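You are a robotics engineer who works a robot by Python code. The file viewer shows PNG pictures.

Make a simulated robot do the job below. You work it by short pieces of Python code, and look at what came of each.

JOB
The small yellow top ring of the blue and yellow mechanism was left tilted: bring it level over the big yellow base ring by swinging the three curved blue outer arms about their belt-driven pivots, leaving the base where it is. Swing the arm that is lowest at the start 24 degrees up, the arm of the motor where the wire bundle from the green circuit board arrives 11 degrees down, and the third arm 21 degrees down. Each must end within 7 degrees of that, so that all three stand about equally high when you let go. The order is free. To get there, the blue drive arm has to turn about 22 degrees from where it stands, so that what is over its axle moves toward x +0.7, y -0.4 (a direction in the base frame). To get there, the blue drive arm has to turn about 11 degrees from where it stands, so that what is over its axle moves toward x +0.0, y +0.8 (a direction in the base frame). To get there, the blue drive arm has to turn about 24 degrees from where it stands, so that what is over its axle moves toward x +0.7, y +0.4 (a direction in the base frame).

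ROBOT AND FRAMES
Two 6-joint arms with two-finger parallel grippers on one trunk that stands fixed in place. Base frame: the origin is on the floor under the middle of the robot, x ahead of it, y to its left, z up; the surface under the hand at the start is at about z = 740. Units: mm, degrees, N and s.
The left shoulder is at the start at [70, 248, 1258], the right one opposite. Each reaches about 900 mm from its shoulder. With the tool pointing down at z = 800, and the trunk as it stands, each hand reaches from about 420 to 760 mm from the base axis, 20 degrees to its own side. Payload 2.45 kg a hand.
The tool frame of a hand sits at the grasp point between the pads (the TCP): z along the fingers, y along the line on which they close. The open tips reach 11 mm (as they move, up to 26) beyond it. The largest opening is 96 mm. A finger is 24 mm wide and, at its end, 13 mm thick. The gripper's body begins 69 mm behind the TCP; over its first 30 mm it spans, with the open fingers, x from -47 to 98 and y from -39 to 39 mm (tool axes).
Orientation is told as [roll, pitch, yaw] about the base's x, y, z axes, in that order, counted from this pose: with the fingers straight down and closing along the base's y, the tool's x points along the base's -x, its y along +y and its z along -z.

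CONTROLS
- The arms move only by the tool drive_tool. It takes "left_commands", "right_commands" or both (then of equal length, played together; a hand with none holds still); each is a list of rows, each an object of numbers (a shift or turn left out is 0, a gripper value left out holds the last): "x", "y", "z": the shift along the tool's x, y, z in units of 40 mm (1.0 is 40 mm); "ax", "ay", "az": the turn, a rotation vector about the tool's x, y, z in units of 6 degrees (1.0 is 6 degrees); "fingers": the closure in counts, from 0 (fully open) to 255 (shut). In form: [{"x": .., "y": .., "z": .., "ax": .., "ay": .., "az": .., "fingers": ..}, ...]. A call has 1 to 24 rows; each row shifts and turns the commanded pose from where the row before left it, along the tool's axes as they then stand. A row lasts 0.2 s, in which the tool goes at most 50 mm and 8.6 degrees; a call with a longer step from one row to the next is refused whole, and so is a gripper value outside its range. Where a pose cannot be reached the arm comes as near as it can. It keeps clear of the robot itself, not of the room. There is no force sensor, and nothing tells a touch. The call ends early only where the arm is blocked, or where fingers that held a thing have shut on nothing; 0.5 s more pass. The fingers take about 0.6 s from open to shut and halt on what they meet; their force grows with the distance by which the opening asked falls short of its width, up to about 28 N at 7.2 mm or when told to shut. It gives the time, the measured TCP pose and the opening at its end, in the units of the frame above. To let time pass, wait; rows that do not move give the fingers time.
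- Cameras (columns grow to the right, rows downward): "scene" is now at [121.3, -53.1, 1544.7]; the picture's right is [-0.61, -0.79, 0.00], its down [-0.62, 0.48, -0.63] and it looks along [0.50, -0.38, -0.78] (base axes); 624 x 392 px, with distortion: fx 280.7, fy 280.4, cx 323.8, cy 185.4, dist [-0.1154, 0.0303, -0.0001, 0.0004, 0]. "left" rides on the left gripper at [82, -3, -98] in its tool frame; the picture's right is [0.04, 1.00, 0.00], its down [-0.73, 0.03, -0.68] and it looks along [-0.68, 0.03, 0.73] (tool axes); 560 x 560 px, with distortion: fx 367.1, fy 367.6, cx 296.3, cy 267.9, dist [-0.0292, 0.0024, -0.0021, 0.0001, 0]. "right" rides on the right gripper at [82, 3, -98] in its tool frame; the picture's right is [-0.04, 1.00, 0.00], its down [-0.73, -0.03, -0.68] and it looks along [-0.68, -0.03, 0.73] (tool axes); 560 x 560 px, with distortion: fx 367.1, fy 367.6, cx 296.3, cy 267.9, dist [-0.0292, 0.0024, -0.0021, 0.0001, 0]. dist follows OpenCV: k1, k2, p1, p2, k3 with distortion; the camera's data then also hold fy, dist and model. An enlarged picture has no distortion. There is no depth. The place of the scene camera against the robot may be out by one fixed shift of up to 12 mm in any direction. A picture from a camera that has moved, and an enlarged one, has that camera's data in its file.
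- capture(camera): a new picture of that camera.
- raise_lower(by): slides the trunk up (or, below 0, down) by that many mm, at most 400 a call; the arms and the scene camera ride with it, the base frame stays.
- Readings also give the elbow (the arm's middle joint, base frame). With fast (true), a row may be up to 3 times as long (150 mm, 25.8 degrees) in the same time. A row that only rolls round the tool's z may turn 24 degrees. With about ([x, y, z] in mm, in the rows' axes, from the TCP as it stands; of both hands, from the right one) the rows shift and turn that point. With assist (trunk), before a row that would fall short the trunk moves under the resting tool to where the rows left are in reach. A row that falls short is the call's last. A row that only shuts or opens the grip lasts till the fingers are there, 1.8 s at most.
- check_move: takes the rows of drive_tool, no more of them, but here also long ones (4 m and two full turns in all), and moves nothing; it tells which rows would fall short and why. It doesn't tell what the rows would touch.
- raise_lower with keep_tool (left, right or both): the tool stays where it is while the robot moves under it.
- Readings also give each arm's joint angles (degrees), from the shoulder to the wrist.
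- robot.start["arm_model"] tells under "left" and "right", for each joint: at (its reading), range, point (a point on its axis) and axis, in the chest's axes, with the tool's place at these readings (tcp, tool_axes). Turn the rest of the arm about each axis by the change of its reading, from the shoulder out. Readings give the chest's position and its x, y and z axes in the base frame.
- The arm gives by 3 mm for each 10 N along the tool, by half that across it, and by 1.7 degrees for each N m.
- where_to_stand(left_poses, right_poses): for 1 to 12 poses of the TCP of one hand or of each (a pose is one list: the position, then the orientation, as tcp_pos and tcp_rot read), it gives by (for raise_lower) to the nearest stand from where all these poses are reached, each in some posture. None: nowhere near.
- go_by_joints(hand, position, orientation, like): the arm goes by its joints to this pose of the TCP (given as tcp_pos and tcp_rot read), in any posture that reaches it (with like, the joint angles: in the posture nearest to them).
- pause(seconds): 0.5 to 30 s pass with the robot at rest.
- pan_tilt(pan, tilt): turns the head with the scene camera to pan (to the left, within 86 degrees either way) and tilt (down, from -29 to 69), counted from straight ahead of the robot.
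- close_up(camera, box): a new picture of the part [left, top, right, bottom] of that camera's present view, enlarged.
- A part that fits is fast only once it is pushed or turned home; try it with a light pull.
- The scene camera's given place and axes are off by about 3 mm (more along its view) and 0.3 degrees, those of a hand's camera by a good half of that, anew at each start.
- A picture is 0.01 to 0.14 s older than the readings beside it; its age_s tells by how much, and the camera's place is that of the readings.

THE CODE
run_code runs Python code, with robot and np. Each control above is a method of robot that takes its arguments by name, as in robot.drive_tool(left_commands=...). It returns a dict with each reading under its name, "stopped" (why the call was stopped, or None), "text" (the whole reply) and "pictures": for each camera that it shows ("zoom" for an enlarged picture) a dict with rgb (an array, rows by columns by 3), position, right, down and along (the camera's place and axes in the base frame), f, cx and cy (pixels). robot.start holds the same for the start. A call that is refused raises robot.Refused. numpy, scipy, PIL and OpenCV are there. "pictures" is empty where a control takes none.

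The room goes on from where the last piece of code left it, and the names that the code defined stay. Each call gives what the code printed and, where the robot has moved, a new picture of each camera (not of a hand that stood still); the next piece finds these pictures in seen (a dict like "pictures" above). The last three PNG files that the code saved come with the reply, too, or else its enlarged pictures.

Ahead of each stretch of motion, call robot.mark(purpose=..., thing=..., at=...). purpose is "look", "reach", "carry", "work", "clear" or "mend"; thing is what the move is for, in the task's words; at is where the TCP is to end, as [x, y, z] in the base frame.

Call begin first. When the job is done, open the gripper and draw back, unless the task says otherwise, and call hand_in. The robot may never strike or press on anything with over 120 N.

Request:
begin()

```text
The code runs in /workdir/runs/start0.
time: 0.0
left_tcp_pos: [564.6, 246.7, 1120.7]
left_tcp_rot: [0.0, 0.1, 0.0]
left_opening: 96.0
left_joint angles: [142.2, 0.1, 0.0, 99.3, 0.0, -42.8, 0.0]
left_elbow: [324.4, 249.1, 1536.1]
right_tcp_pos: [397.4, -438.7, 1122.3]
right_tcp_rot: [-0.1, 0.2, -0.1]
right_opening: 96.0
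right_joint angles: [170.2, 56.3, 0.0, 124.1, -66.5, -63.5, 31.4]
right_elbow: [135.6, -559.2, 1459.5]
trunk travel left (down, up): [-742.0, 98.0]
chest position: [3.8, -1.9, 1257.8]
chest axes: [[1.0, 0.0002, -0.0032], [-0.0002, 1.0, 0.0013], [0.0032, -0.0013, 1.0]]
head pan, tilt: [-37.7, 51.0]
at 0 s; pictures: scene, right, left
```

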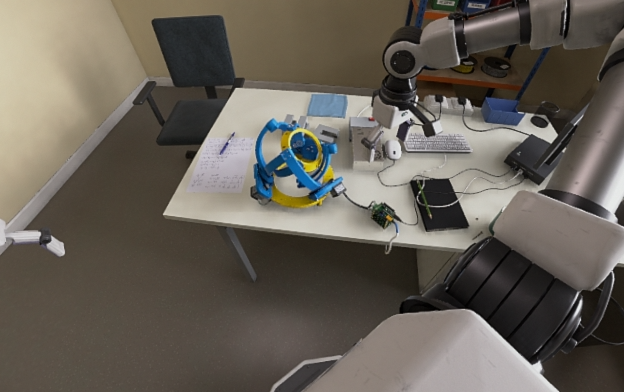

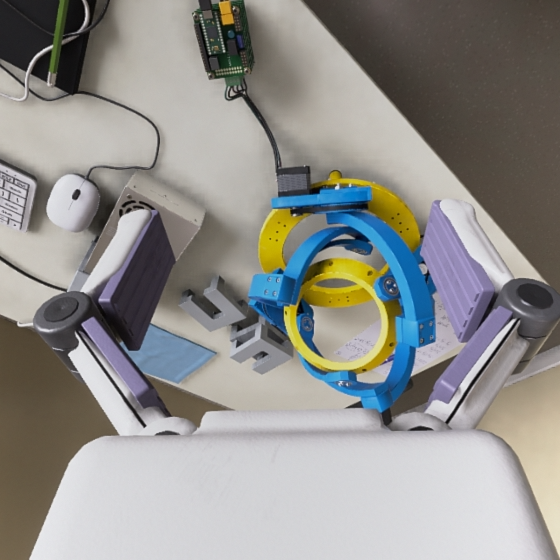

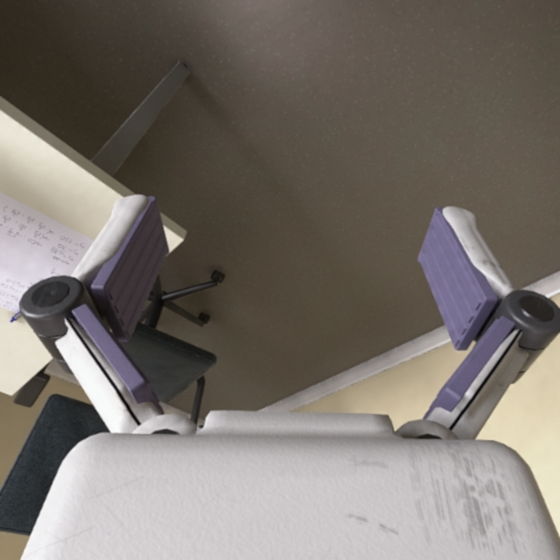

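```python
import json
from PIL import Image
print(robot.start.keys())
for k,p in robot.start['pictures'].items():
    print(k,{a:b for a,b in p.items() if a!='rgb'})
print(robot.start['arm_model'])
z1=robot.close_up(camera='scene',box=[235,105,365,225])
z2=robot.close_up(camera='right',box=[220,150,470,430])
for z in (z1,z2):
    print(z['text']); print({a:b for a,b in z['pictures']['zoom'].items() if a!='rgb'}, z['pictures']['zoom']['rgb'].shape)
```

```text
dict_keys(['stopped', 'text', 'time', 'left_tcp_pos', 'left_tcp_rot', 'left_opening', 'left_joint angles', 'left_elbow', 'right_tcp_pos', 'right_tcp_rot', 'right_opening', 'right_joint angles', 'right_elbow', 'trunk travel left (down, up)', 'chest position', 'chest axes', 'head pan, tilt', 'pictures', 'arm_model'])
scene {'position': array([ 121.3,  -53.1, 1544.7]), 'right': array([-0.6117, -0.7911,  0.0009]), 'down': array([-0.6164,  0.4759, -0.6273]), 'along': array([ 0.4958, -0.3843, -0.7788]), 'f': 280.7, 'cx': 323.8, 'cy': 185.4, 'fy': 280.4, 'dist': array([-1.154e-01,  3.030e-02, -1.000e-04,  4.000e-04,  0.000e+00]), 'model': 'radial', 'age_s': 0.026}
right {'position': array([ 314.4, -435.6, 1220.5]), 'right': array([ 4.050e-02,  9.992e-01, -5.000e-04]), 'down': array([ 0.7358, -0.0295,  0.6766]), 'along': array([ 0.6759, -0.0277, -0.7364]), 'f': 367.1, 'cx': 296.3, 'cy': 267.9, 'fy': 367.6, 'dist': array([-0.0292,  0.0024, -0.0021,  0.0001,  0.    ]), 'model': 'radial', 'age_s': 0.041}
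left {'position': array([ 483.5,  242.3, 1220.9]), 'right': array([-4.020e-02,  9.992e-01, -3.000e-04]), 'down': array([0.7343, 0.0298, 0.6781]), 'along': array([ 0.6776,  0.0271, -0.7349]), 'f': 367.1, 'cx': 296.3, 'cy': 267.9, 'fy': 367.6, 'dist': array([-0.0292,  0.0024, -0.0021,  0.0001,  0.    ]), 'model': 'radial', 'age_s': 0.036}
{'left': {'at': [142.24, 0.07, 0.0, 99.27, -0.05, -42.83, -0.01], 'range': [[-66.0, 170.0], [-23.0, 147.0], [0.0, 0.0], [2.0, 144.0], [-164.0, 164.0], [-115.0, 115.0], [-172.0, 172.0]], 'point': [[65.9, 177.6, 0.2], [65.9, 249.9, 0.1], [134.7, 250.1, 89.5], [319.7, 250.7, 279.1], [410.4, 250.6, 227.6], [555.1, 250.4, 73.2], [555.4, 250.3, 18.2]], 'axis': [[0.0, -1.0, 0.0013], [-0.7926, 0.0008, 0.6098], [0.0, 0.0, 0.0], [-0.0007, 1.0, -0.0023], [-0.6839, 0.0011, 0.7295], [0.0002, -1.0, 0.0017], [-0.0055, 0.0017, 1.0]], 'slides': [False, False, False, False, False, False, False], 'tcp': [556.3, 250.0, -133.4], 'tool_axes': [[-1.0, 0.0001, -0.0055], [0.0001, 1.0, -0.0017], [0.0055, -0.0017, -1.0]]}, 'right': {'at': [170.25, 56.3, 0.0, 124.07, -66.49, -63.53, 31.41], 'range': [[-66.0, 170.0], [-23.0, 147.0], [0.0, 0.0], [2.0, 144.0], [-164.0, 164.0], [-115.0, 115.0], [-172.0, 172.0]], 'point': [[65.9, -174.3, 0.7], [65.9, -246.6, 0.8], [76.3, -340.3, 62.6], [131.2, -559.0, 201.7], [226.9, -534.0, 168.5], [388.8, -435.5, 74.4], [389.0, -435.6, 19.4]], 'axis': [[0.0, -1.0, 0.0013], [0.9861, -0.0002, -0.1663], [0.0, 0.0, 0.0], [0.1383, 0.5559, 0.8196], [0.7652, 0.4654, -0.4448], [0.5215, -0.8533, 0.0042], [0.003, -0.003, -1.0]], 'slides': [False, False, False, False, False, False, False], 'tcp': [389.4, -436.1, -132.2], 'tool_axes': [[-1.0, -0.0004, -0.003], [-0.0004, 1.0, -0.003], [0.003, -0.003, -1.0]]}}
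3.17 times; it has an f, cx and cy of its own
{'position': array([ 121.3,  -53.1, 1544.7]), 'right': array([-0.6117, -0.7911,  0.0009]), 'down': array([-0.6164,  0.4759, -0.6273]), 'along': array([ 0.4958, -0.3843, -0.7788]), 'f': 890.0, 'cx': 389.6, 'cy': 260.6, 'age_s': 0.026} (388, 624, 3)
1.98 times; it has an f, cx and cy of its own
{'position': array([ 314.4, -435.6, 1220.5]), 'right': array([ 4.050e-02,  9.992e-01, -5.000e-04]), 'down': array([ 0.7358, -0.0295,  0.6766]), 'along': array([ 0.6759, -0.0277, -0.7364]), 'f': 726.5, 'cx': 181.7, 'cy': 234.2, 'age_s': 0.041} (560, 560, 3)
at 0 s; pictures: 002_zoom.png, 003_zoom.png
```

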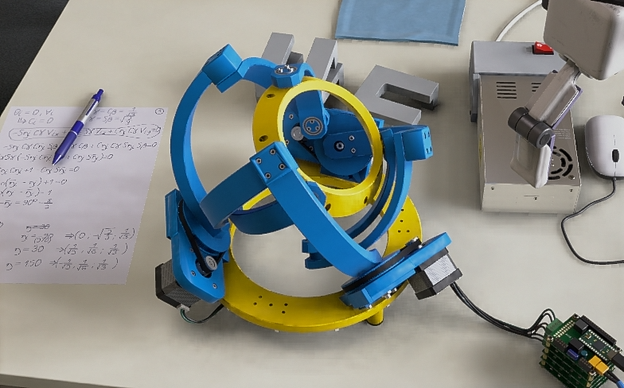

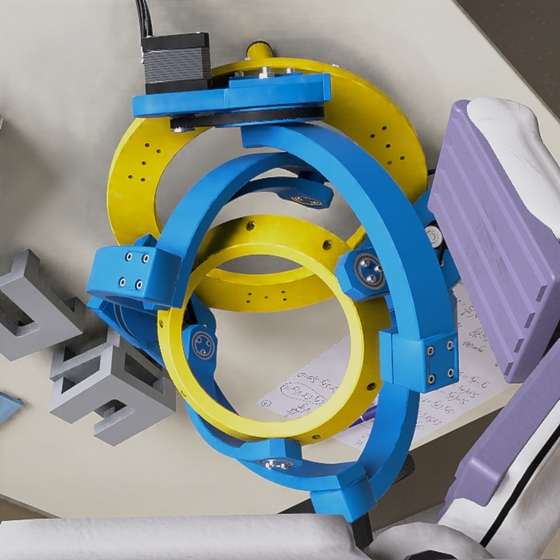

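```python
import cv2, os
def show(img,name,scale=1):
    im=Image.fromarray(img)
    if scale!=1: im=im.resize((int(im.width*scale),int(im.height*scale)),Image.BICUBIC)
    im.save(name)
def zoom(cam,box):
    return robot.close_up(camera=cam,box=box)['pictures']['zoom']
S1=zoom('scene',[245,110,350,175]); S2=zoom('scene',[245,150,350,215])
print(S1['f'],S1['cx'],S1['cy'],S2['f'],S2['cx'],S2['cy'])
show(S1['rgb'],'s1.png',2);show(S2['rgb'],'s2.png',2)
R0=zoom('right',[240,160,450,410]);print(R0['f'],R0['cx'],R0['cy'])
show(R0['rgb'],'r0.png',2)
```

```text
1640.7 468.9 449.1 1651.9 469.2 211.4
815.7 170.2 240.4
at 0 s; pictures: s1.png, s2.png, r0.png
```

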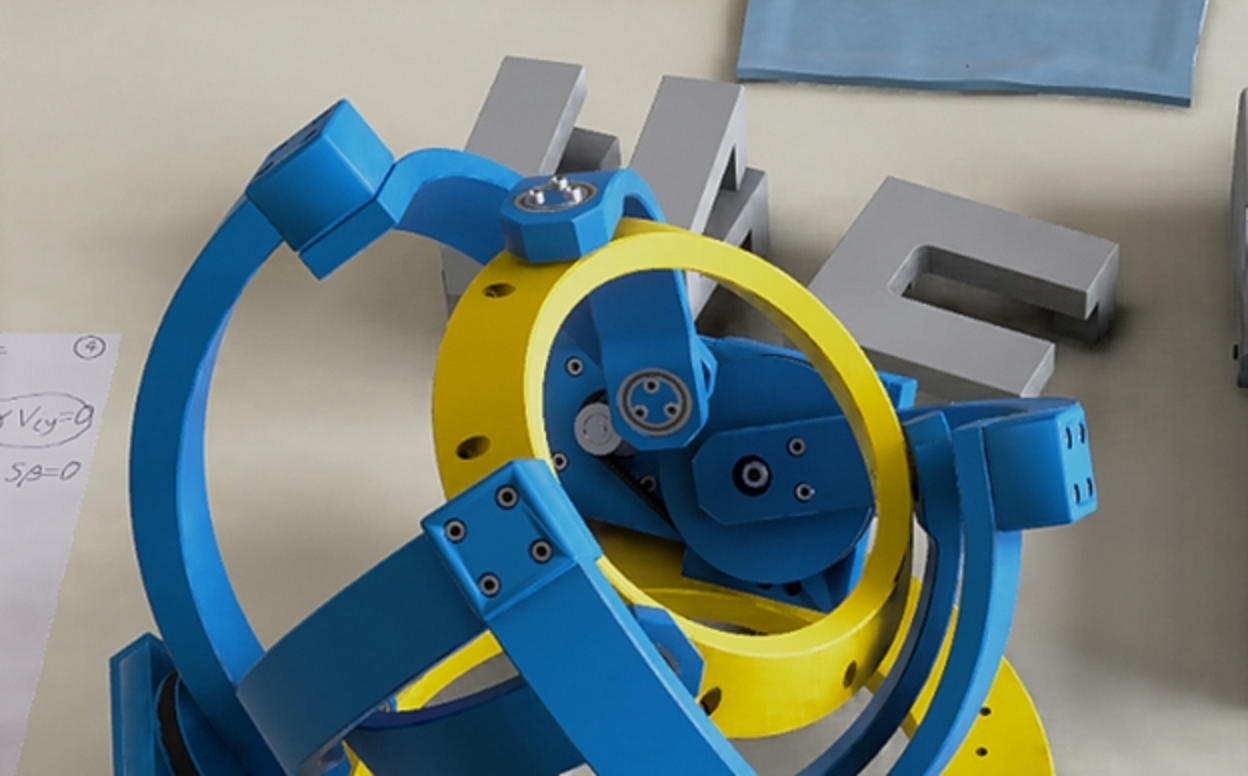

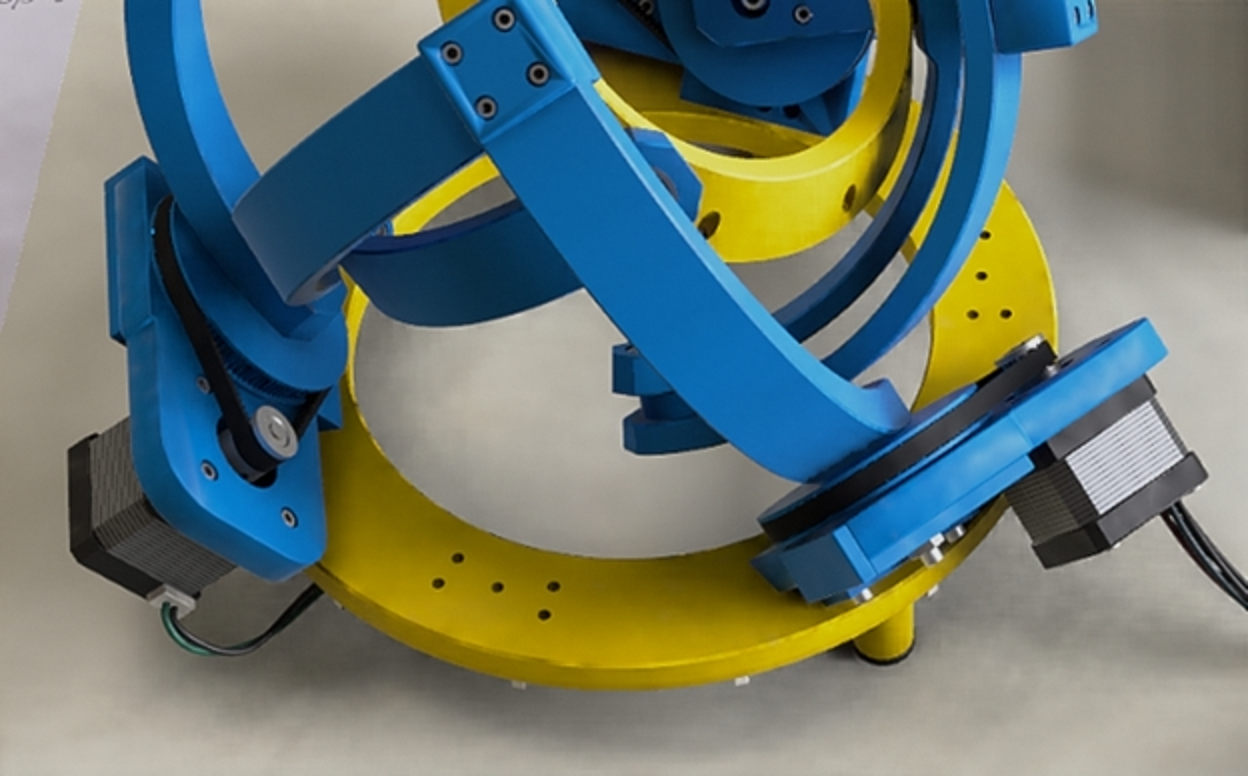

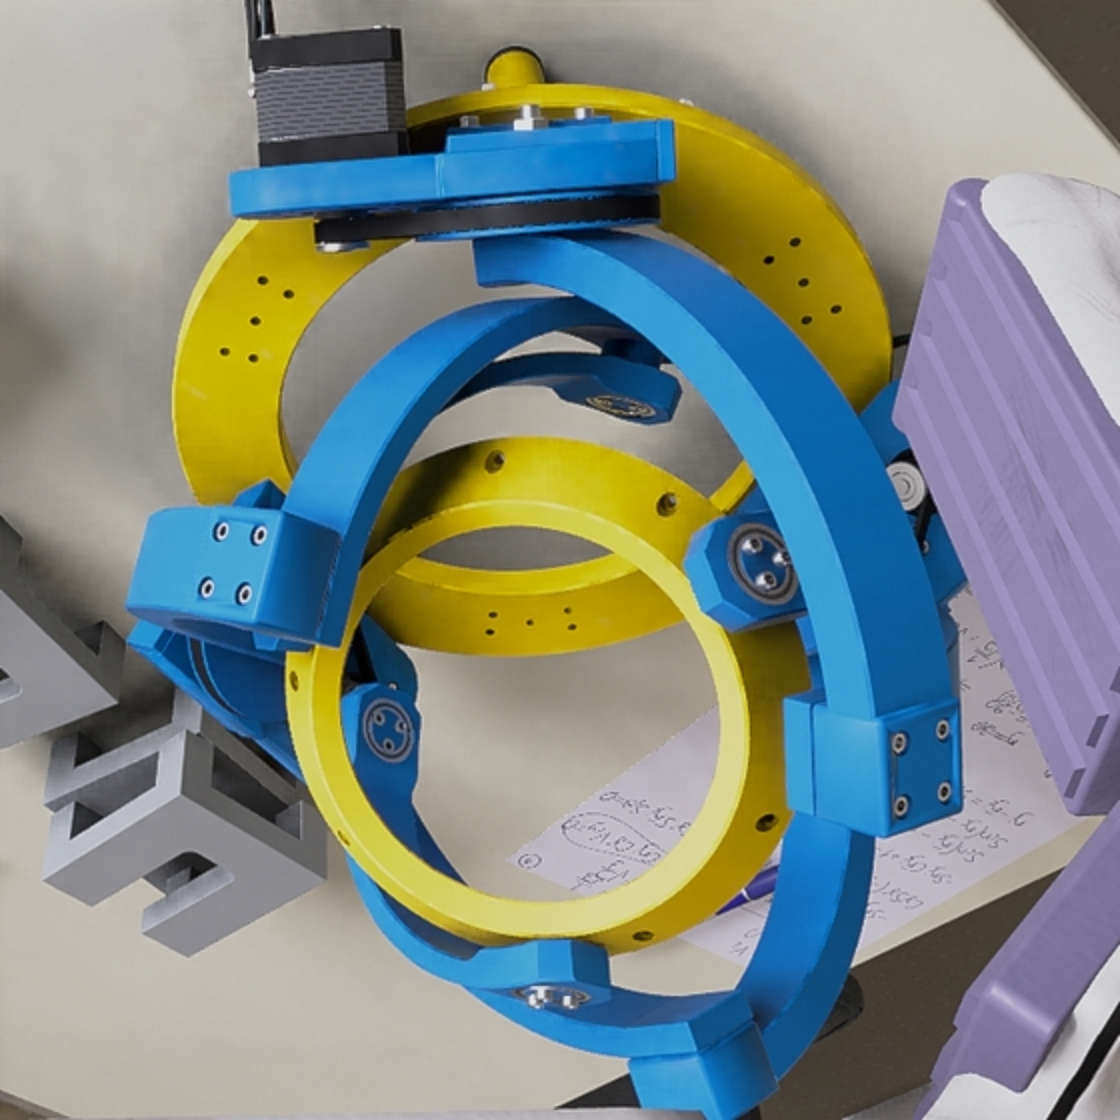

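```python
from scipy.optimize import least_squares
from scipy.spatial.transform import Rotation as Rot
np.set_printoptions(precision=2,suppress=True,linewidth=150)
def ray(p,uv,s=1):
    u=(uv[0]+0.5)/s-0.5; v=(uv[1]+0.5)/s-0.5
    if 'dist' in p:
        K=np.array([[p['f'],0,p['cx']],[0,p['fy'],p['cy']],[0,0,1]])
        x,y=cv2.undistortPoints(np.array([[[u,v]]],float),K,np.array(p['dist']))[0,0]
    else:
        x=(u-p['cx'])/p['f'];y=(v-p['cy'])/p['f']
    d=p['along']+x*p['right']+y*p['down']
    return np.array(p['position'],float),d/np.linalg.norm(d)
def proj(p,X,s=1,off=np.zeros(3)):
    X=np.atleast_2d(X)-p['position']-off
    c=np.stack([X@p['right'],X@p['down'],X@p['along']],1)
    if 'dist' in p:
        K=np.array([[p['f'],0,p['cx']],[0,p['fy'],p['cy']],[0,0,1]])
        uv=cv2.projectPoints(c.reshape(-1,1,3),np.zeros(3),np.zeros(3),K,np.array(p['dist']))[0][:,0]
    else:
        uv=np.stack([p['cx']+p['f']*c[:,0]/c[:,2],p['cy']+p['f']*c[:,1]/c[:,2]],1)
    return (uv+0.5)*s-0.5
def tri(rs):
    A=np.zeros((3,3));b=np.zeros(3)
    for o,d in rs:
        M=np.eye(3)-np.outer(d,d);A+=M;b+=M@o
    X=np.linalg.solve(A,b)
    return X,[np.linalg.norm(np.cross(X-o,d)) for o,d in rs]
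pairs={'A1':(S1,(507,496),(901,805)),'A2':(S1,(455,531),(944,791)),'A3':(S1,(541,551),(899,742)),'A4':(S1,(489,584),(943,729)),
'C1':(S1,(1068,437),(245,593)),'C2':(S1,(1082,434),(207,588)),'C3':(S1,(1077,494),(260,535)),'C4':(S1,(1090,490),(221,531)),
'h1':(S2,(458,558),(807,320)),'h2':(S2,(438,583),(836,309)),'h3':(S2,(497,587),(803,282)),'h4':(S2,(553,586),(769,260)),'h5':(S2,(544,614),(796,242)),
'g1':(S2,(985,235),(224,352)),'g3':(S2,(982,275),(255,321)),'g4':(S2,(973,314),(289,294)),'g5':(S2,(1006,313),(263,280))}
T={}
for k,(P,a,b) in pairs.items():
    X,e=tri([ray(P,a,2),ray(R0,b,2)]);T[k]=X;print(k,X,np.round(e,1))
```

```text
A1 [ 632.11 -318.58  992.96] [1.2 1.2]
A2 [ 636.59 -305.76  985.77] [1. 1.]
A3 [ 619.7  -319.14  984.14] [1.1 1.1]
A4 [ 624.01 -306.34  977.34] [1.1 1.1]
C1 [ 604.86 -471.3   945.06] [1.1 1.1]
C2 [ 611.38 -481.7   936.05] [0.6 0.6]
C3 [ 595.53 -467.24  934.12] [0.9 0.9]
C4 [ 602.77 -477.98  924.27] [0.4 0.4]
h1 [ 655.02 -291.43  776.39] [0.7 0.7]
h2 [ 651.21 -282.19  775.92] [0.7 0.7]
h3 [ 639.77 -294.92  775.68] [0.8 0.8]
h4 [ 629.86 -307.64  776.36] [0.7 0.7]
h5 [ 622.77 -299.97  776.9 ] [0.8 0.8]
g1 [ 661.67 -490.38  775.11] [0.6 0.6]
g3 [ 648.03 -478.54  776.4 ] [0.7 0.7]
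g4 [ 636.86 -466.26  776.91] [0.7 0.7]
g5 [ 630.97 -474.55  776.83] [0.8 0.8]
at 0 s; pictures: none, as the robot has not moved
```

```python
def onz(p,uv,z,s=1):
    o,d=ray(p,uv,s);return o+d*(z-o[2])/d[2]
k3=onz(R0,(530,622),776,2);print(k3)
cen=(k3+T['h3']+T['g3'])/3;print(cen)
for q in (k3,T['h3'],T['g3']):
    d=q-cen;print(np.linalg.norm(d),np.degrees(np.arctan2(d[1],d[0])))
# other features
for n,(P,a,b) in {'ringjoint far':(S1,(556,193),(552,995)),'elbowB inner':(S1,(654,401),(389,731))}.items():
    print(n,tri([ray(P,a,2),ray(R0,b,2)]))
Z=[zoom('right',[310,165,410,265]),zoom('right',[360,280,455,375]),zoom('right',[240,250,335,345]),zoom('right',[320,340,415,435])]
for z in Z: print(z['f'],z['cx'],z['cy'])
show(np.vstack([np.hstack([Z[0]['rgb'],Z[1]['rgb']]),np.hstack([Z[2]['rgb'],Z[3]['rgb']])]),'rz.png',1)
SZ=[zoom('scene',[255,110,300,150]),zoom('scene',[300,130,345,170])]
for z in SZ: print(z['f'],z['cx'],z['cy'])
show(np.vstack([SZ[0]['rgb'],SZ[1]['rgb']]),'sz.png',1.5)
```

```text
[ 802.13 -379.5   776.  ]
[ 696.64 -384.32  776.03]
105.59657643835784 2.6147436920146276
105.95969405504837 122.45964561961944
106.02685411457564 -117.2932649952431
ringjoint far (array([ 727.12, -394.5 ,  985.33]), [np.float64(1.4081960159627722), np.float64(1.408196015962712)])
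elbowB inner (array([ 757.52, -437.4 ,  866.35]), [np.float64(0.7873705037612838), np.float64(0.7873705037614556)])
2047.7 -76.7 575.1
2133.6 -370.9 -69.6
2157.3 331.8 105.4
2123.9 -136.0 -417.6
2651.3 754.9 723.9
2701.9 324.9 536.6
at 0 s; pictures: rz.png, sz.png
```

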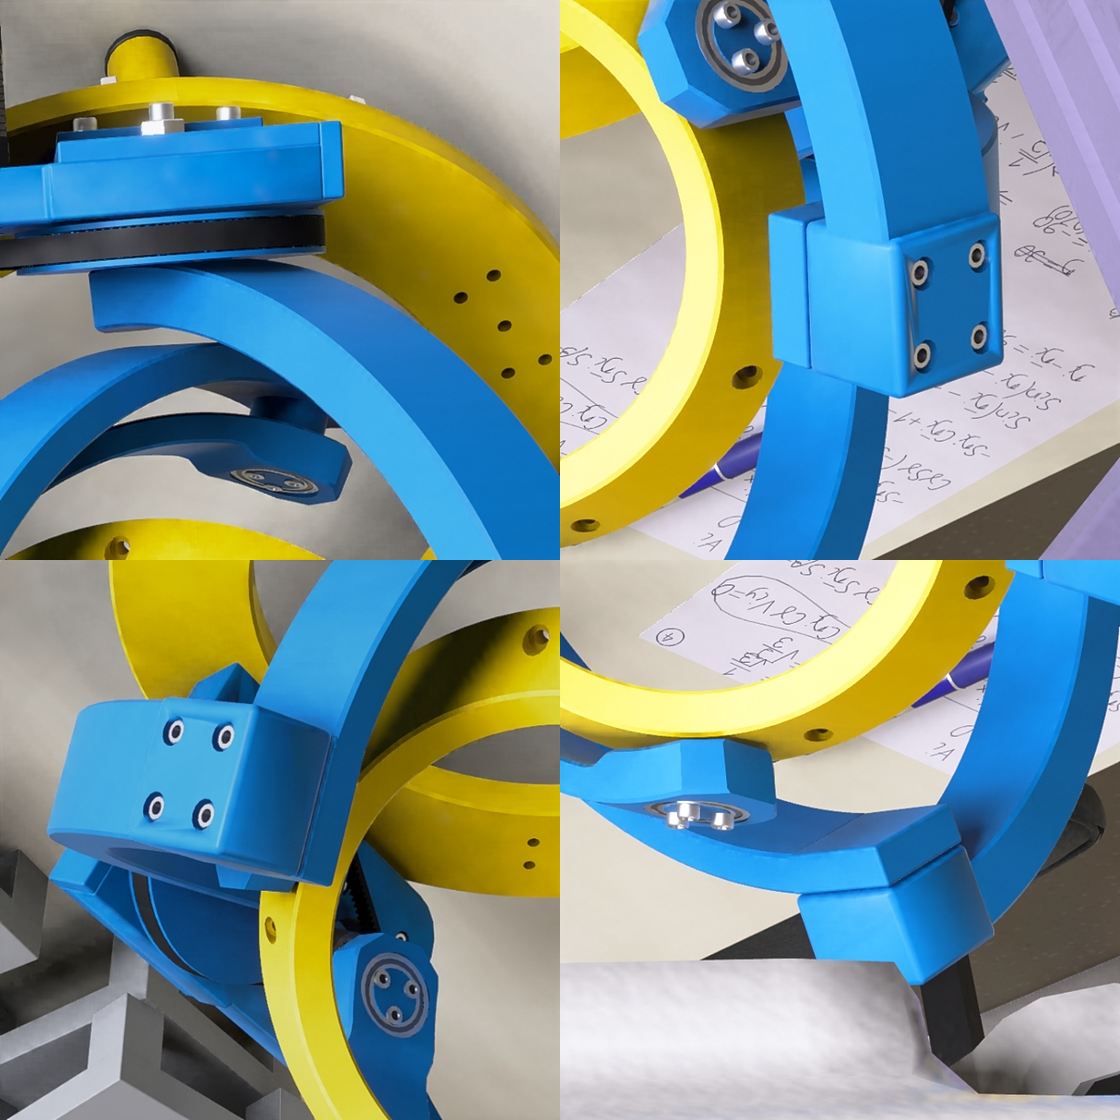

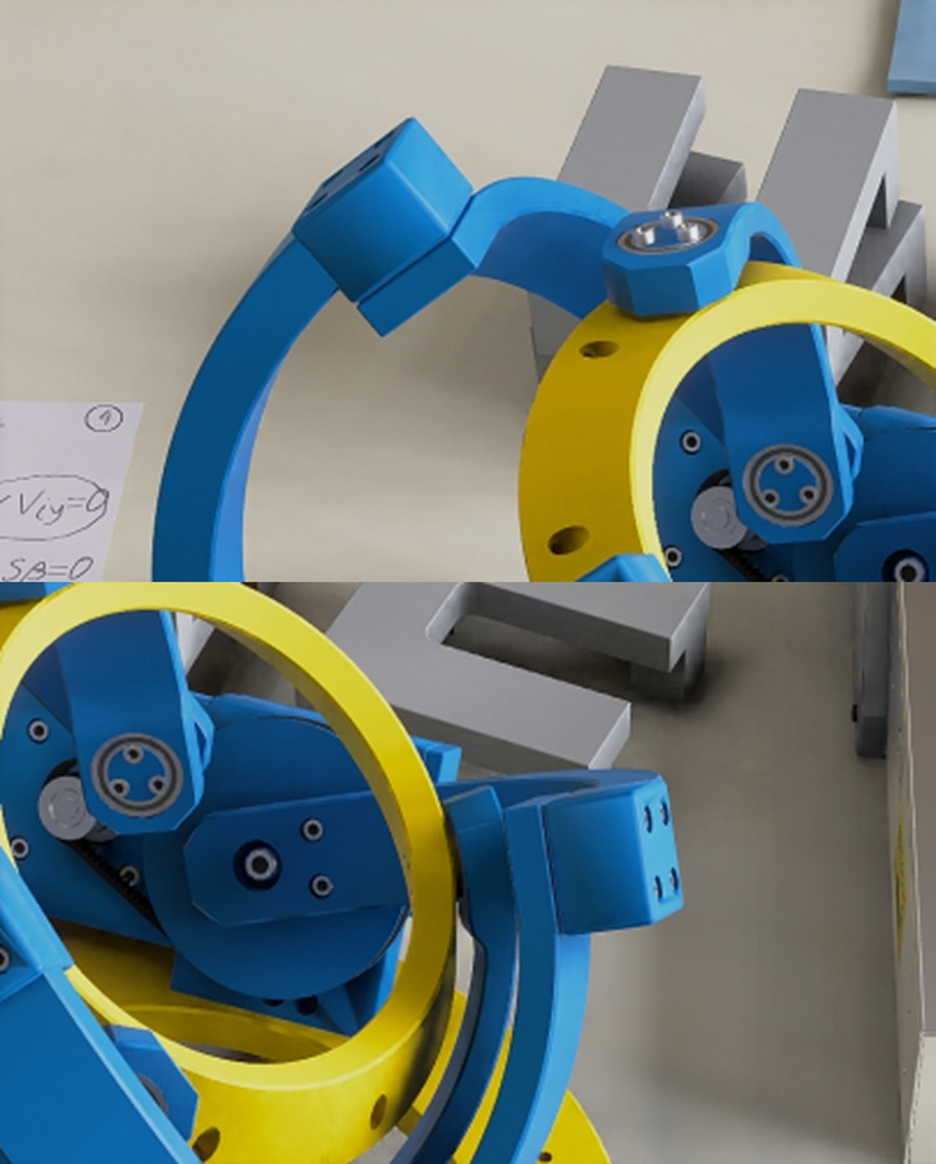

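```python
from PIL import ImageDraw
EL=np.radians(35.264)
AZ={'A':180,'B':60,'C':-60}
def frame(k,th,yaw):
    az=np.radians(AZ[k]+yaw);th=np.radians(th)
    h=np.array([np.cos(az),np.sin(az),0]);z=np.array([0,0,1.])
    a=h*np.cos(EL)-z*np.sin(EL); up=h*np.sin(EL)+z*np.cos(EL); hz=np.array([np.sin(az),-np.cos(az),0])
    r=hz*np.cos(th)+up*np.sin(th); t=np.cross(a,r)   # t = way down
    return a,r,t
obs=[]
sg={'A1':(-1,-1),'A2':(-1,1),'A3':(1,-1),'A4':(1,1),'C1':(-1,-1),'C2':(1,-1),'C3':(-1,1),'C4':(1,1)}
def model(x):
    C=x[:3];yaw=x[3];th=dict(zip('ABC',x[4:7]));Rb,sp,Rh,zh,Rel,Rnut,Rin=x[7:14]
    M={}
    for n,(sa,st) in sg.items():
        a,r,t=frame(n[0],th[n[0]],yaw);M[n]=C+Rb*r+sp*(sa*a+st*t)
    for n,az in (('h3',120),('g3',-120),('k3',0)):
        M[n]=np.array([C[0]+Rh*np.cos(np.radians(az+yaw)),C[1]+Rh*np.sin(np.radians(az+yaw)),zh])
    for k in 'ABC':
        a,r,t=frame(k,th[k],yaw);M['el'+k]=C+Rel*t;M['nut'+k]=C+Rnut*a;M['in'+k]=C+Rin*a
    return M
for n in list(sg)+['h3','g3']:
    P,a,b=pairs[n];obs+=[(n,P,a,2,1),(n,R0,b,2,0)]
obs+=[('k3',R0,(530,622),2,0),('elB',S1,(654,401),2,1),('elB',R0,(389,731),2,0),('elC',R0,(620,406),2,0),('nutA',R0,(528,112),2,0),('nutA',S2,(934,555),2,1),('inC',S1,(753,474),2,1)]
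def res(x):
    M=model(x);out=[]
    for n,P,uv,s,sc in obs:
        o,d=ray(P,uv,s);o=o+sc*x[14:17]
        out+=list(np.cross(M[n]-o,d))
    return np.r_[out,x[14:17]/15]
x0=np.r_[696.6,-384.3,890.5,2.6,57,66.5,22,137,7.5,106,776,85,160,120,0,0,0]
f=least_squares(res,x0);X=f.x;print(X,np.abs(f.fun).max(),np.sqrt((f.fun**2).mean()))
def wire(C,yaw,th,Ro=(124,137),Ri=(101,111),w=12.5):
    L=[]
    for k in 'ABC':
        a,r,t=frame(k,th[k],yaw)
        ph=np.radians(np.linspace(0,90,20))[:,None]
        for R in Ro:
            for s in (-w,w): L.append(C+R*(np.cos(ph)*a+np.sin(ph)*r)+s*t)
        for R in Ri:
            for s in (-w,w): L.append(C+R*(np.cos(ph)*t+np.sin(ph)*r)+s*a)
        sq=[(-1,-1),(-1,1),(1,1),(1,-1),(-1,-1)]
        for R in (Ri[0],Ri[1],Ro[1]): L.append(np.array([C+R*r+w*(p*a+q*t) for p,q in sq]))
        for p,q in sq[:4]: L.append(np.array([C+R*r+w*(p*a+q*t) for R in (Ri[0],Ro[1])]))
    return L
def overlay(P,L,name,s=2,off=np.zeros(3),col=(255,0,0)):
    im=Image.fromarray(P['rgb']);im=im.resize((int(im.width*s),int(im.height*s)),Image.BICUBIC);d=ImageDraw.Draw(im)
    for l in L: d.line([tuple(q) for q in proj(P,l,s,off)],fill=col,width=1)
    im.save(name)
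L=wire(X[:3],X[3],dict(zip('ABC',X[4:7])))
overlay(S1,L,'o1.png',2,X[14:17]);overlay(R0,L,'o2.png',2)
G=zoom('scene',[340,60,460,180]);show(G['rgb'],'g.png',2)
```

```text
[ 696.86 -383.86  892.39    2.76   56.     66.9    20.73  134.48    7.59  106.15  774.98   85.19  167.72  118.56    0.76    0.37   -3.11] 0.5026998451585314 0.23138302471355798
at 0 s; pictures: o1.png, o2.png, g.png
```

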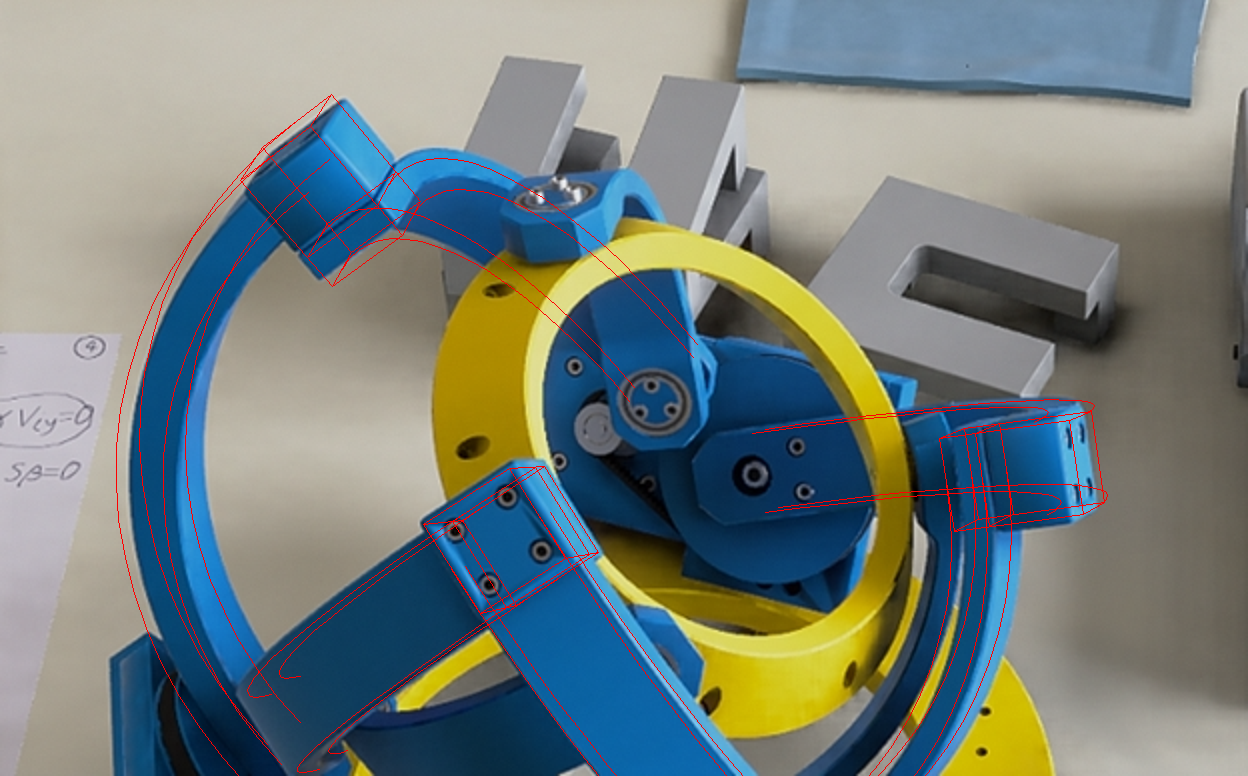

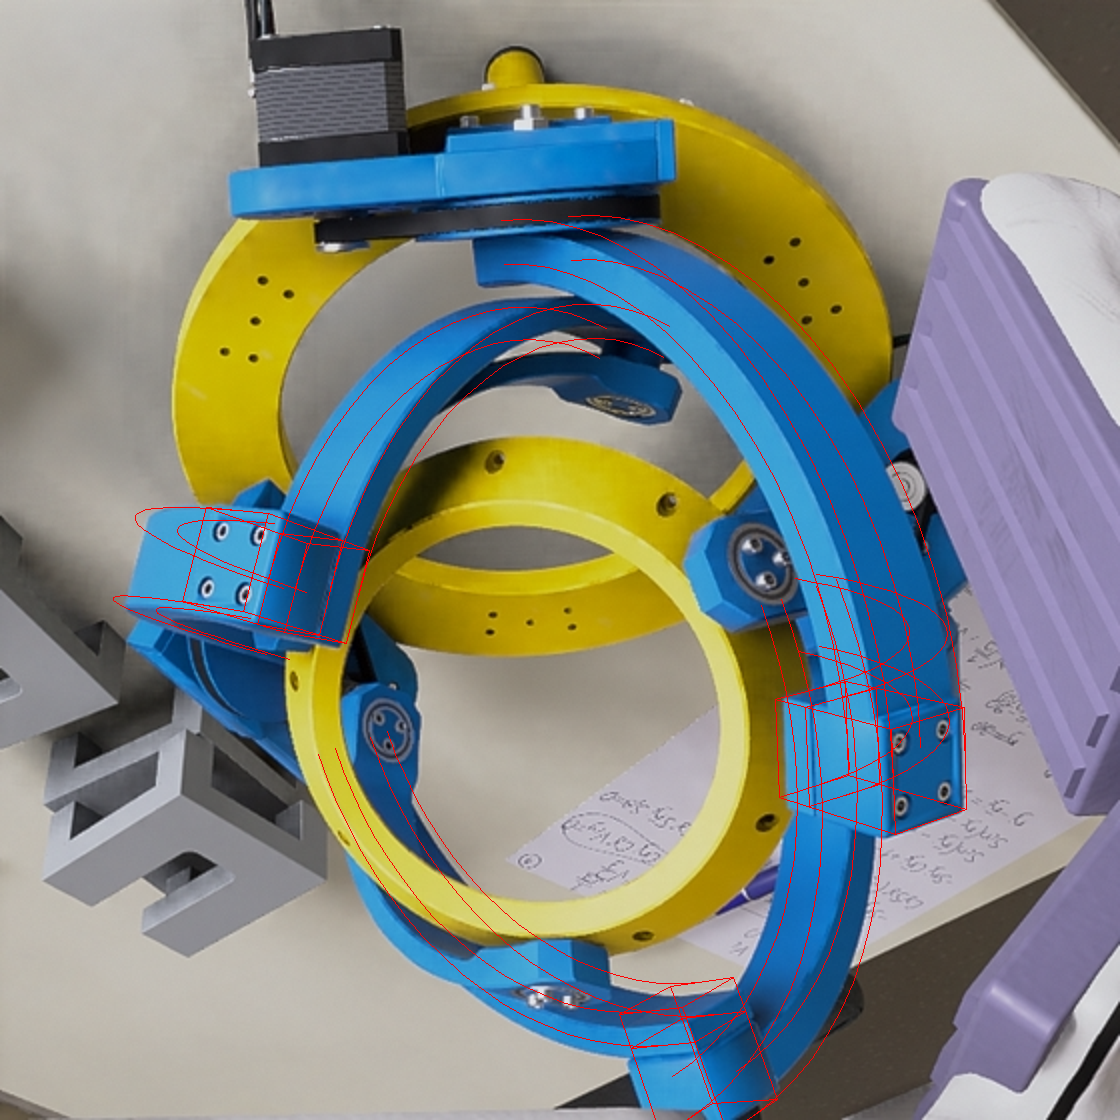

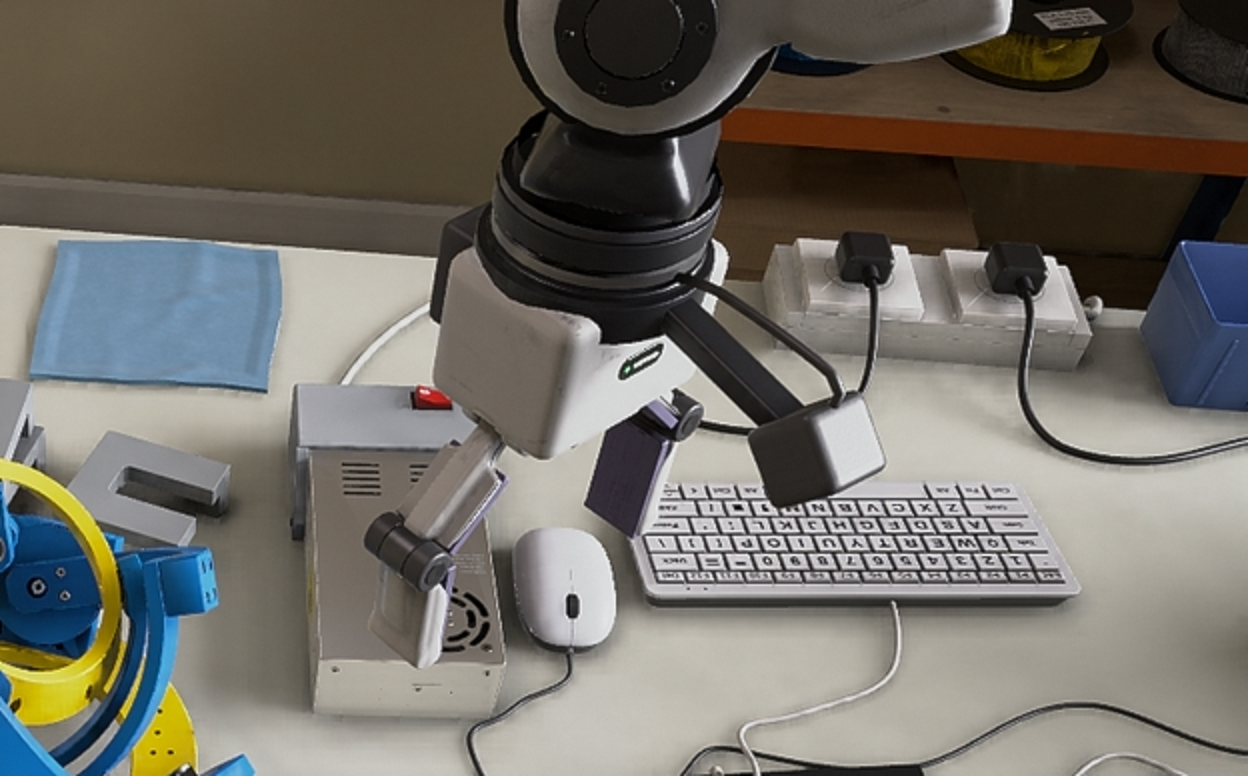

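```python
from scipy.spatial import cKDTree
from scipy.spatial.transform import Slerp
C0=X[:3].copy();YAW=X[3];TH0=dict(zip('ABC',X[4:7]));OFF=X[14:17].copy()
RH=np.diag([-1.,1,-1])
def toR(rpy): return Rot.from_euler('xyz',rpy,degrees=True).as_matrix()@RH
def toRPY(R): return Rot.from_matrix(R@RH).as_euler('xyz',degrees=True)
def ang(R1,R2): return np.degrees(Rot.from_matrix(R1.T@R2).magnitude())
AM=robot.start['arm_model']['right'];CP=np.array(robot.start['chest position']);CA=np.array(robot.start['chest axes']).T
def fk(q):
    R=np.eye(3);p=np.zeros(3);pts=[]
    for i in range(7):
        ax=np.array(AM['axis'][i]);pt=np.array(AM['point'][i]);pts.append(CP+CA@(R@pt+p))
        if np.linalg.norm(ax)<.5: continue
        Ri=Rot.from_rotvec(ax/np.linalg.norm(ax)*np.radians(q[i]-AM['at'][i])).as_matrix()
        p=p+R@(pt-Ri@pt);R=R@Ri
    return CP+CA@(R@np.array(AM['tcp'])+p),CA@R@np.array(AM['tool_axes']).T,pts
IDX=[0,1,3,4,5,6];RG=np.array(AM['range'])[IDX]
def ik(p,R,q0):
    def full(v):
        q=np.zeros(7);q[IDX]=v;return q
    def r(v):
        pp,RR,_=fk(full(v));return np.r_[pp-p,200*Rot.from_matrix(R.T@RR).as_rotvec()]
    s=least_squares(r,np.clip(np.array(q0)[IDX],RG[:,0]+.1,RG[:,1]-.1),bounds=(RG[:,0],RG[:,1]))
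    return full(s.x),np.linalg.norm(s.fun)
def grasp(k,th,phi,flip=1,C=None,yaw=None):
    C=C0 if C is None else C; yaw=YAW if yaw is None else yaw
    a,r,t=frame(k,th,yaw);ph=np.radians(phi)
    w=np.cos(ph)*r-np.sin(ph)*a
    tip=C+(116+12*abs(np.sin(ph)))*r+8*np.sin(ph)*a
    z=-w;y=flip*t
    return tip+25.5*w,np.stack([np.cross(y,z),y,z],1)
q0=np.array(robot.start['right_joint angles']);Pst=np.array(robot.start['right_tcp_pos']);Rst=toR(robot.start['right_tcp_rot'])
print(fk(q0)[0],Pst)
for k in 'CAB':
  for phi in ((-20,0,20,35) if k!='B' else (90,105)):
    for fl in (1,-1):
        q=q0;s=''
        for th in (TH0[k],45):
            p,R=grasp(k,th,phi,fl);q,e=ik(p,R,q);s+=f' {np.round(q[IDX])} e={e:.0f} ang={ang(Rst,R):.0f}'
        print(k,phi,fl,s)
```

```text
[ 392.71 -437.59 1123.44] [ 397.4 -438.7 1122.3]
C -20 1  [ 73.  40.  33. -92. 101.  -7.] e=0 ang=131 [  74.   37.   10. -110.  101.   20.] e=22 ang=128
C -20 -1  [  73.   40.   33.   88. -101.   -7.] e=0 ang=106 [  74.   37.   10.   70. -101.   20.] e=22 ang=92
C 0 1  [  97.   46.   69. -101.   71.  -26.] e=0 ang=117 [ 100.   40.   49. -130.   72.    7.] e=0 ang=117
C 0 -1  [ 97.  46.  69.  79. -71. -26.] e=0 ang=105 [100.  40.  49.  50. -72.   7.] e=0 ang=88
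C 20 1  [112.  51.  91. -86.  43. -47.] e=0 ang=103 [ 117.   42.   75. -137.   37.    4.] e=0 ang=107
C 20 -1  [170. 120. 101. -89. -23.  83.] e=50 ang=108 [170. 105. 103. -85. -32.  84.] e=116 ang=88
C 35 1  [117.  49. 101. -52.  35. -76.] e=0 ang=94 [ 123.   41.   87. -132.   13.   -1.] e=0 ang=101
C 35 -1  [117.  49. 101. -52.  35. 104.] e=0 ang=111 [ 123.   41.   88. -125.   13.  172.] e=4 ang=90
A -20 1  [ 115.   -9.  113. -140.  -60.  151.] e=0 ang=64 [ 110.  -16.  103. -121.  -62.  140.] e=0 ang=70
A -20 -1  [ 115.   -9.  113. -140.  -60.  -29.] e=0 ang=178 [ 110.  -16.  104. -121.  -62.  -40.] e=0 ang=176
A 0 1  [ 120.   -9.  104. -112.  -36.  124.] e=0 ang=48 [114. -16.  95. -93. -45. 113.] e=0 ang=56
A 0 -1  [ 120.   -9.  105. -112.  -36.  -56.] e=0 ang=172 [114. -16.  95. -93. -45. -67.] e=0 ang=169
A 20 1  [120.  -7.  91. -58. -35.  70.] e=0 ang=36 [114. -13.  81. -55. -48.  75.] e=0 ang=46
A 20 -1  [ 120.   -7.   91.  -58.  -35. -110.] e=0 ang=167 [ 114.  -13.   81.  -55.  -48. -105.] e=0 ang=162
A 35 1  [116.  -4.  76. -33. -51.  45.] e=0 ang=32 [110.  -9.  66. -36. -61.  55.] e=0 ang=43
A 35 -1  [ 116.   -4.   76.  -33.  -51. -135.] e=0 ang=163 [ 110.   -9.   66.  -36.  -61. -125.] e=0 ang=157
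B 90 1  [ 88.  23.  22.  59. -73.  95.] e=0 ang=145 [ 81.  23.  10.  61. -72. 121.] e=28 ang=164
B 90 -1  [  88.   23.   22. -121.   73.   95.] e=0 ang=67 [  81.   23.   10. -119.   72.  121.] e=28 ang=58
B 105 1  [ 90.  25.  35.  77. -71.  78.] e=0 ang=150 [ 77.  25.  10.  77. -69. 113.] e=5 ang=170
B 105 -1  [  90.   25.   35. -103.   71.   78.] e=0 ang=77 [  77.   25.   10. -103.   69.  113.] e=5 ang=67
at 0 s; pictures: none, as the robot has not moved
```

```python
def boxpts(lo,hi,st=5):
    g=[np.linspace(l,h,max(2,int(np.ceil((h-l)/st))+1)) for l,h in zip(lo,hi)]
    P=np.stack(np.meshgrid(*g,indexing='ij'),-1).reshape(-1,3)
    return P[np.any(np.isclose(P,lo)|np.isclose(P,hi),1)]
def handpts(w):
    zt=26-15*(w/96)**2;F=[]
    for s in (1,-1):
        f=np.vstack([boxpts([-12,w/2,zt-25],[12,w/2+14,zt],3),boxpts([-16,w/2,zt-58],[16,w/2+28,zt-30]),boxpts([-16,min(w/2,10),-69],[16,max(w/2+22,39),zt-58])])
        F.append(f*[1,s,1])
    B=np.vstack([boxpts([-47,-42,-150],[47,42,-69],8),boxpts([47,-22,-135],[105,25,-75],8),boxpts([-50,-50,-255],[50,50,-150],10)])
    return np.vstack(F),B
def mechpts(th,C=None,yaw=None):
    C=C0 if C is None else C; yaw=YAW if yaw is None else yaw
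    P=[];ph=np.radians(np.linspace(0,97,60))[:,None]
    for k in 'ABC':
        a,r,t=frame(k,th[k],yaw)
        for s in np.linspace(-12.5,12.5,6):
            for R in (122,128,134):P.append(C+R*(np.cos(ph[:56])*a+np.sin(ph[:56])*r)+s*t)
            P.append(C+113*(np.cos(ph)*r+np.sin(ph)*t)+s*a)
        P.append(C+boxpts([-13,103,-13],[13,136,13],3)@np.stack([a,r,t]))
        a,r,t=frame(k,0,yaw);P.append(C+boxpts([134,-100,-45],[165,50,50],8)@np.stack([a,r,t]))
    d=np.random.default_rng(0).normal(size=(8000,3));P.append(C+101*d/np.linalg.norm(d,axis=1)[:,None])
    return cKDTree(np.vstack(P))
def clear(p,R,w,tree):
    return [tree.query(p+h@R.T)[0].min() for h in handpts(w)]
def bez(P,s):
    P=[np.array(p,float) for p in P]
    while len(P)>1:P=[(1-s)*a+s*b for a,b in zip(P,P[1:])]
    return P[0]
def ease(n,a=.25,b=.3):
    u=(np.arange(n)+.5)/n;v=np.minimum(1,np.minimum(u/a if a else 1,(1-u)/b if b else 1))*np.ones(n);return np.cumsum(v)/v.sum()
def slerp(Ra,Rb,s): return Ra@Rot.from_rotvec(s*Rot.from_matrix(Ra.T@Rb).as_rotvec()).as_matrix()
def rows(p,R,path,fing=None):
    out=[]
    for i,(p2,R2) in enumerate(path):
        d=R.T@(p2-p)/40;w=np.degrees(Rot.from_matrix(R.T@R2).as_rotvec())/6
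        r=dict(zip(('x','y','z','ax','ay','az'),[round(float(v),4) for v in np.r_[d,w]]))
        if fing is not None and fing[i] is not None:r['fingers']=int(fing[i])
        out.append(r);p,R=p2,R2
    return out
def report(p,R,path,q,w,th):
    tree=mechpts(th)
    for i,(p2,R2) in enumerate(path):
        q,e=ik(p2,R2,q);print(i,np.round(p2),f'{np.linalg.norm(p2-p):.0f}mm {ang(R,R2):.1f}deg',np.round(q[IDX]),f'e={e:.0f}',np.round(clear(p2,R2,w[i] if np.ndim(w) else w,tree)));p,R=p2,R2
    return q
PHA=20
pA,RA=grasp('A',TH0['A'],PHA);preA=pA-50*RA[:,2]
path=[(bez([Pst,Pst+[70,80,-10],preA-45*RA[:,2],preA],s),slerp(Rst,RA,s)) for s in ease(12)]
q=report(Pst,Rst,path,q0,60,TH0)
q=report(preA,RA,[(pA,RA)],q,56,TH0)
rw=rows(Pst,Rst,path+[(preA+25*RA[:,2],RA),(pA,RA)]+[grasp('A',t,PHA) for t in (52,48,45)])
print(robot.check_move(right_commands=rw)['text'])
```

```text
0 [ 401. -434. 1122.] 6mm 0.7deg [167.  53. 123. -65. -60.  31.] e=0 [238. 274.]
1 [ 415. -420. 1120.] 19mm 2.1deg [163.  45. 123. -62. -53.  33.] e=0 [222. 261.]
2 [ 439. -396. 1115.] 34mm 3.4deg [158.  33. 123. -58. -43.  35.] e=0 [195. 238.]
3 [ 471. -368. 1107.] 43mm 4.1deg [152.  21. 120. -51. -35.  36.] e=0 [161. 212.]
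4 [ 504. -342. 1098.] 43mm 4.1deg [147.  11. 116. -44. -30.  37.] e=0 [129. 189.]
5 [ 536. -318. 1087.] 41mm 4.1deg [142.   3. 111. -39. -29.  39.] e=0 [103. 172.]
6 [ 565. -299. 1076.] 37mm 4.1deg [138.  -3. 106. -37. -30.  43.] e=0 [ 84. 160.]
7 [ 590. -285. 1064.] 31mm 4.1deg [134.  -7. 101. -38. -31.  48.] e=0 [ 69. 150.]
8 [ 608. -278. 1051.] 23mm 4.0deg [130. -10.  97. -42. -33.  55.] e=0 [ 55. 140.]
9 [ 616. -278. 1042.] 12mm 2.9deg [128. -11.  95. -46. -35.  60.] e=0 [ 46. 132.]
10 [ 619. -280. 1037.] 6mm 1.7deg [127. -11.  94. -48. -35.  63.] e=0 [ 41. 126.]
11 [ 619. -281. 1035.] 2mm 0.6deg [127. -11.  94. -49. -36.  65.] e=0 [ 39. 124.]
0 [ 629. -306.  993.] 50mm 0.0deg [120.  -7.  91. -58. -35.  70.] e=0 [11. 74.]
every row is in reach
at 0 s; pictures: scene
```

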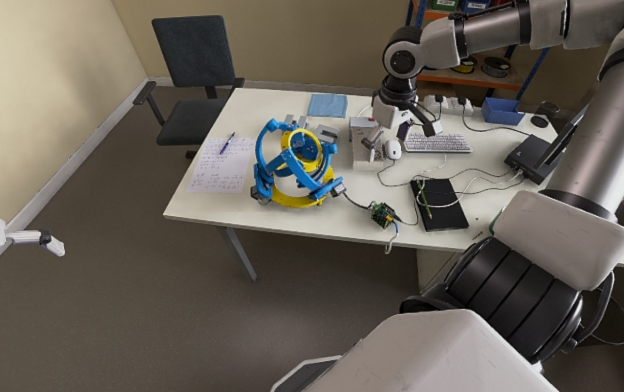

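```python
state={'p':Pst.copy(),'R':Rst.copy()}
def drive(path,fing=None):
    global last
    last=robot.drive_tool(right_commands=rows(state['p'],state['R'],path,fing))
    p=np.array(last['right_tcp_pos']);R=toR(last['right_tcp_rot'])
    print('stopped',last['stopped'],'t',last['time'],'pos',p,'err',p-path[-1][0],round(ang(R,path[-1][1]),2),'open',last['right_opening'],last['right_joint angles'])
    state['p'],state['R']=(path[-1] if not last['stopped'] else (p,R))
    return last
robot.mark(purpose='reach',thing='blue outer arm of the motor with the wire bundle',at=[round(float(v),1) for v in pA])
r=drive(path,[int(110*min(1,(i+1)/8)) for i in range(12)])
print(r['text'])
HA=zoom('right',[100,100,480,480]);overlay(HA,wire(C0,YAW,TH0,(122,135),(103,112)),'ha.png',2)
```

```text
stopped None t 3.5 pos [ 617.3 -279.8 1036.7] err [-1.91  0.84  1.65] 0.46 open 54.7 [127.8, -11.3, 0.0, 95.8, -49.9, -34.4, 65.4]
time: 3.5
left_tcp_pos: [563.6, 249.0, 1120.6]
left_tcp_rot: [-0.1, 0.1, 0.0]
left_opening: 96.0
left_joint angles: [142.4, 0.0, 0.0, 99.5, 0.0, -42.8, 0.0]
left_elbow: [324.1, 248.7, 1535.8]
right_tcp_pos: [617.3, -279.8, 1036.7]
right_tcp_rot: [-28.4, -18.1, -8.6]
right_opening: 54.7
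right_joint angles: [127.8, -11.3, 0.0, 95.8, -49.9, -34.4, 65.4]
right_elbow: [379.1, -173.2, 1457.4]
right joints allow a turn about the tool's z of: [100.0, -230.0]
trunk travel left (down, up): [-742.0, 98.0]
chest position: [6.2, 0.6, 1258.3]
chest axes: [[1.0, 0.0, -0.0043], [0.0, 1.0, -0.0003], [0.0043, 0.0003, 1.0]]
head pan, tilt: [-37.7, 51.0]
at 3 s; pictures: scene, right, ha.png
```

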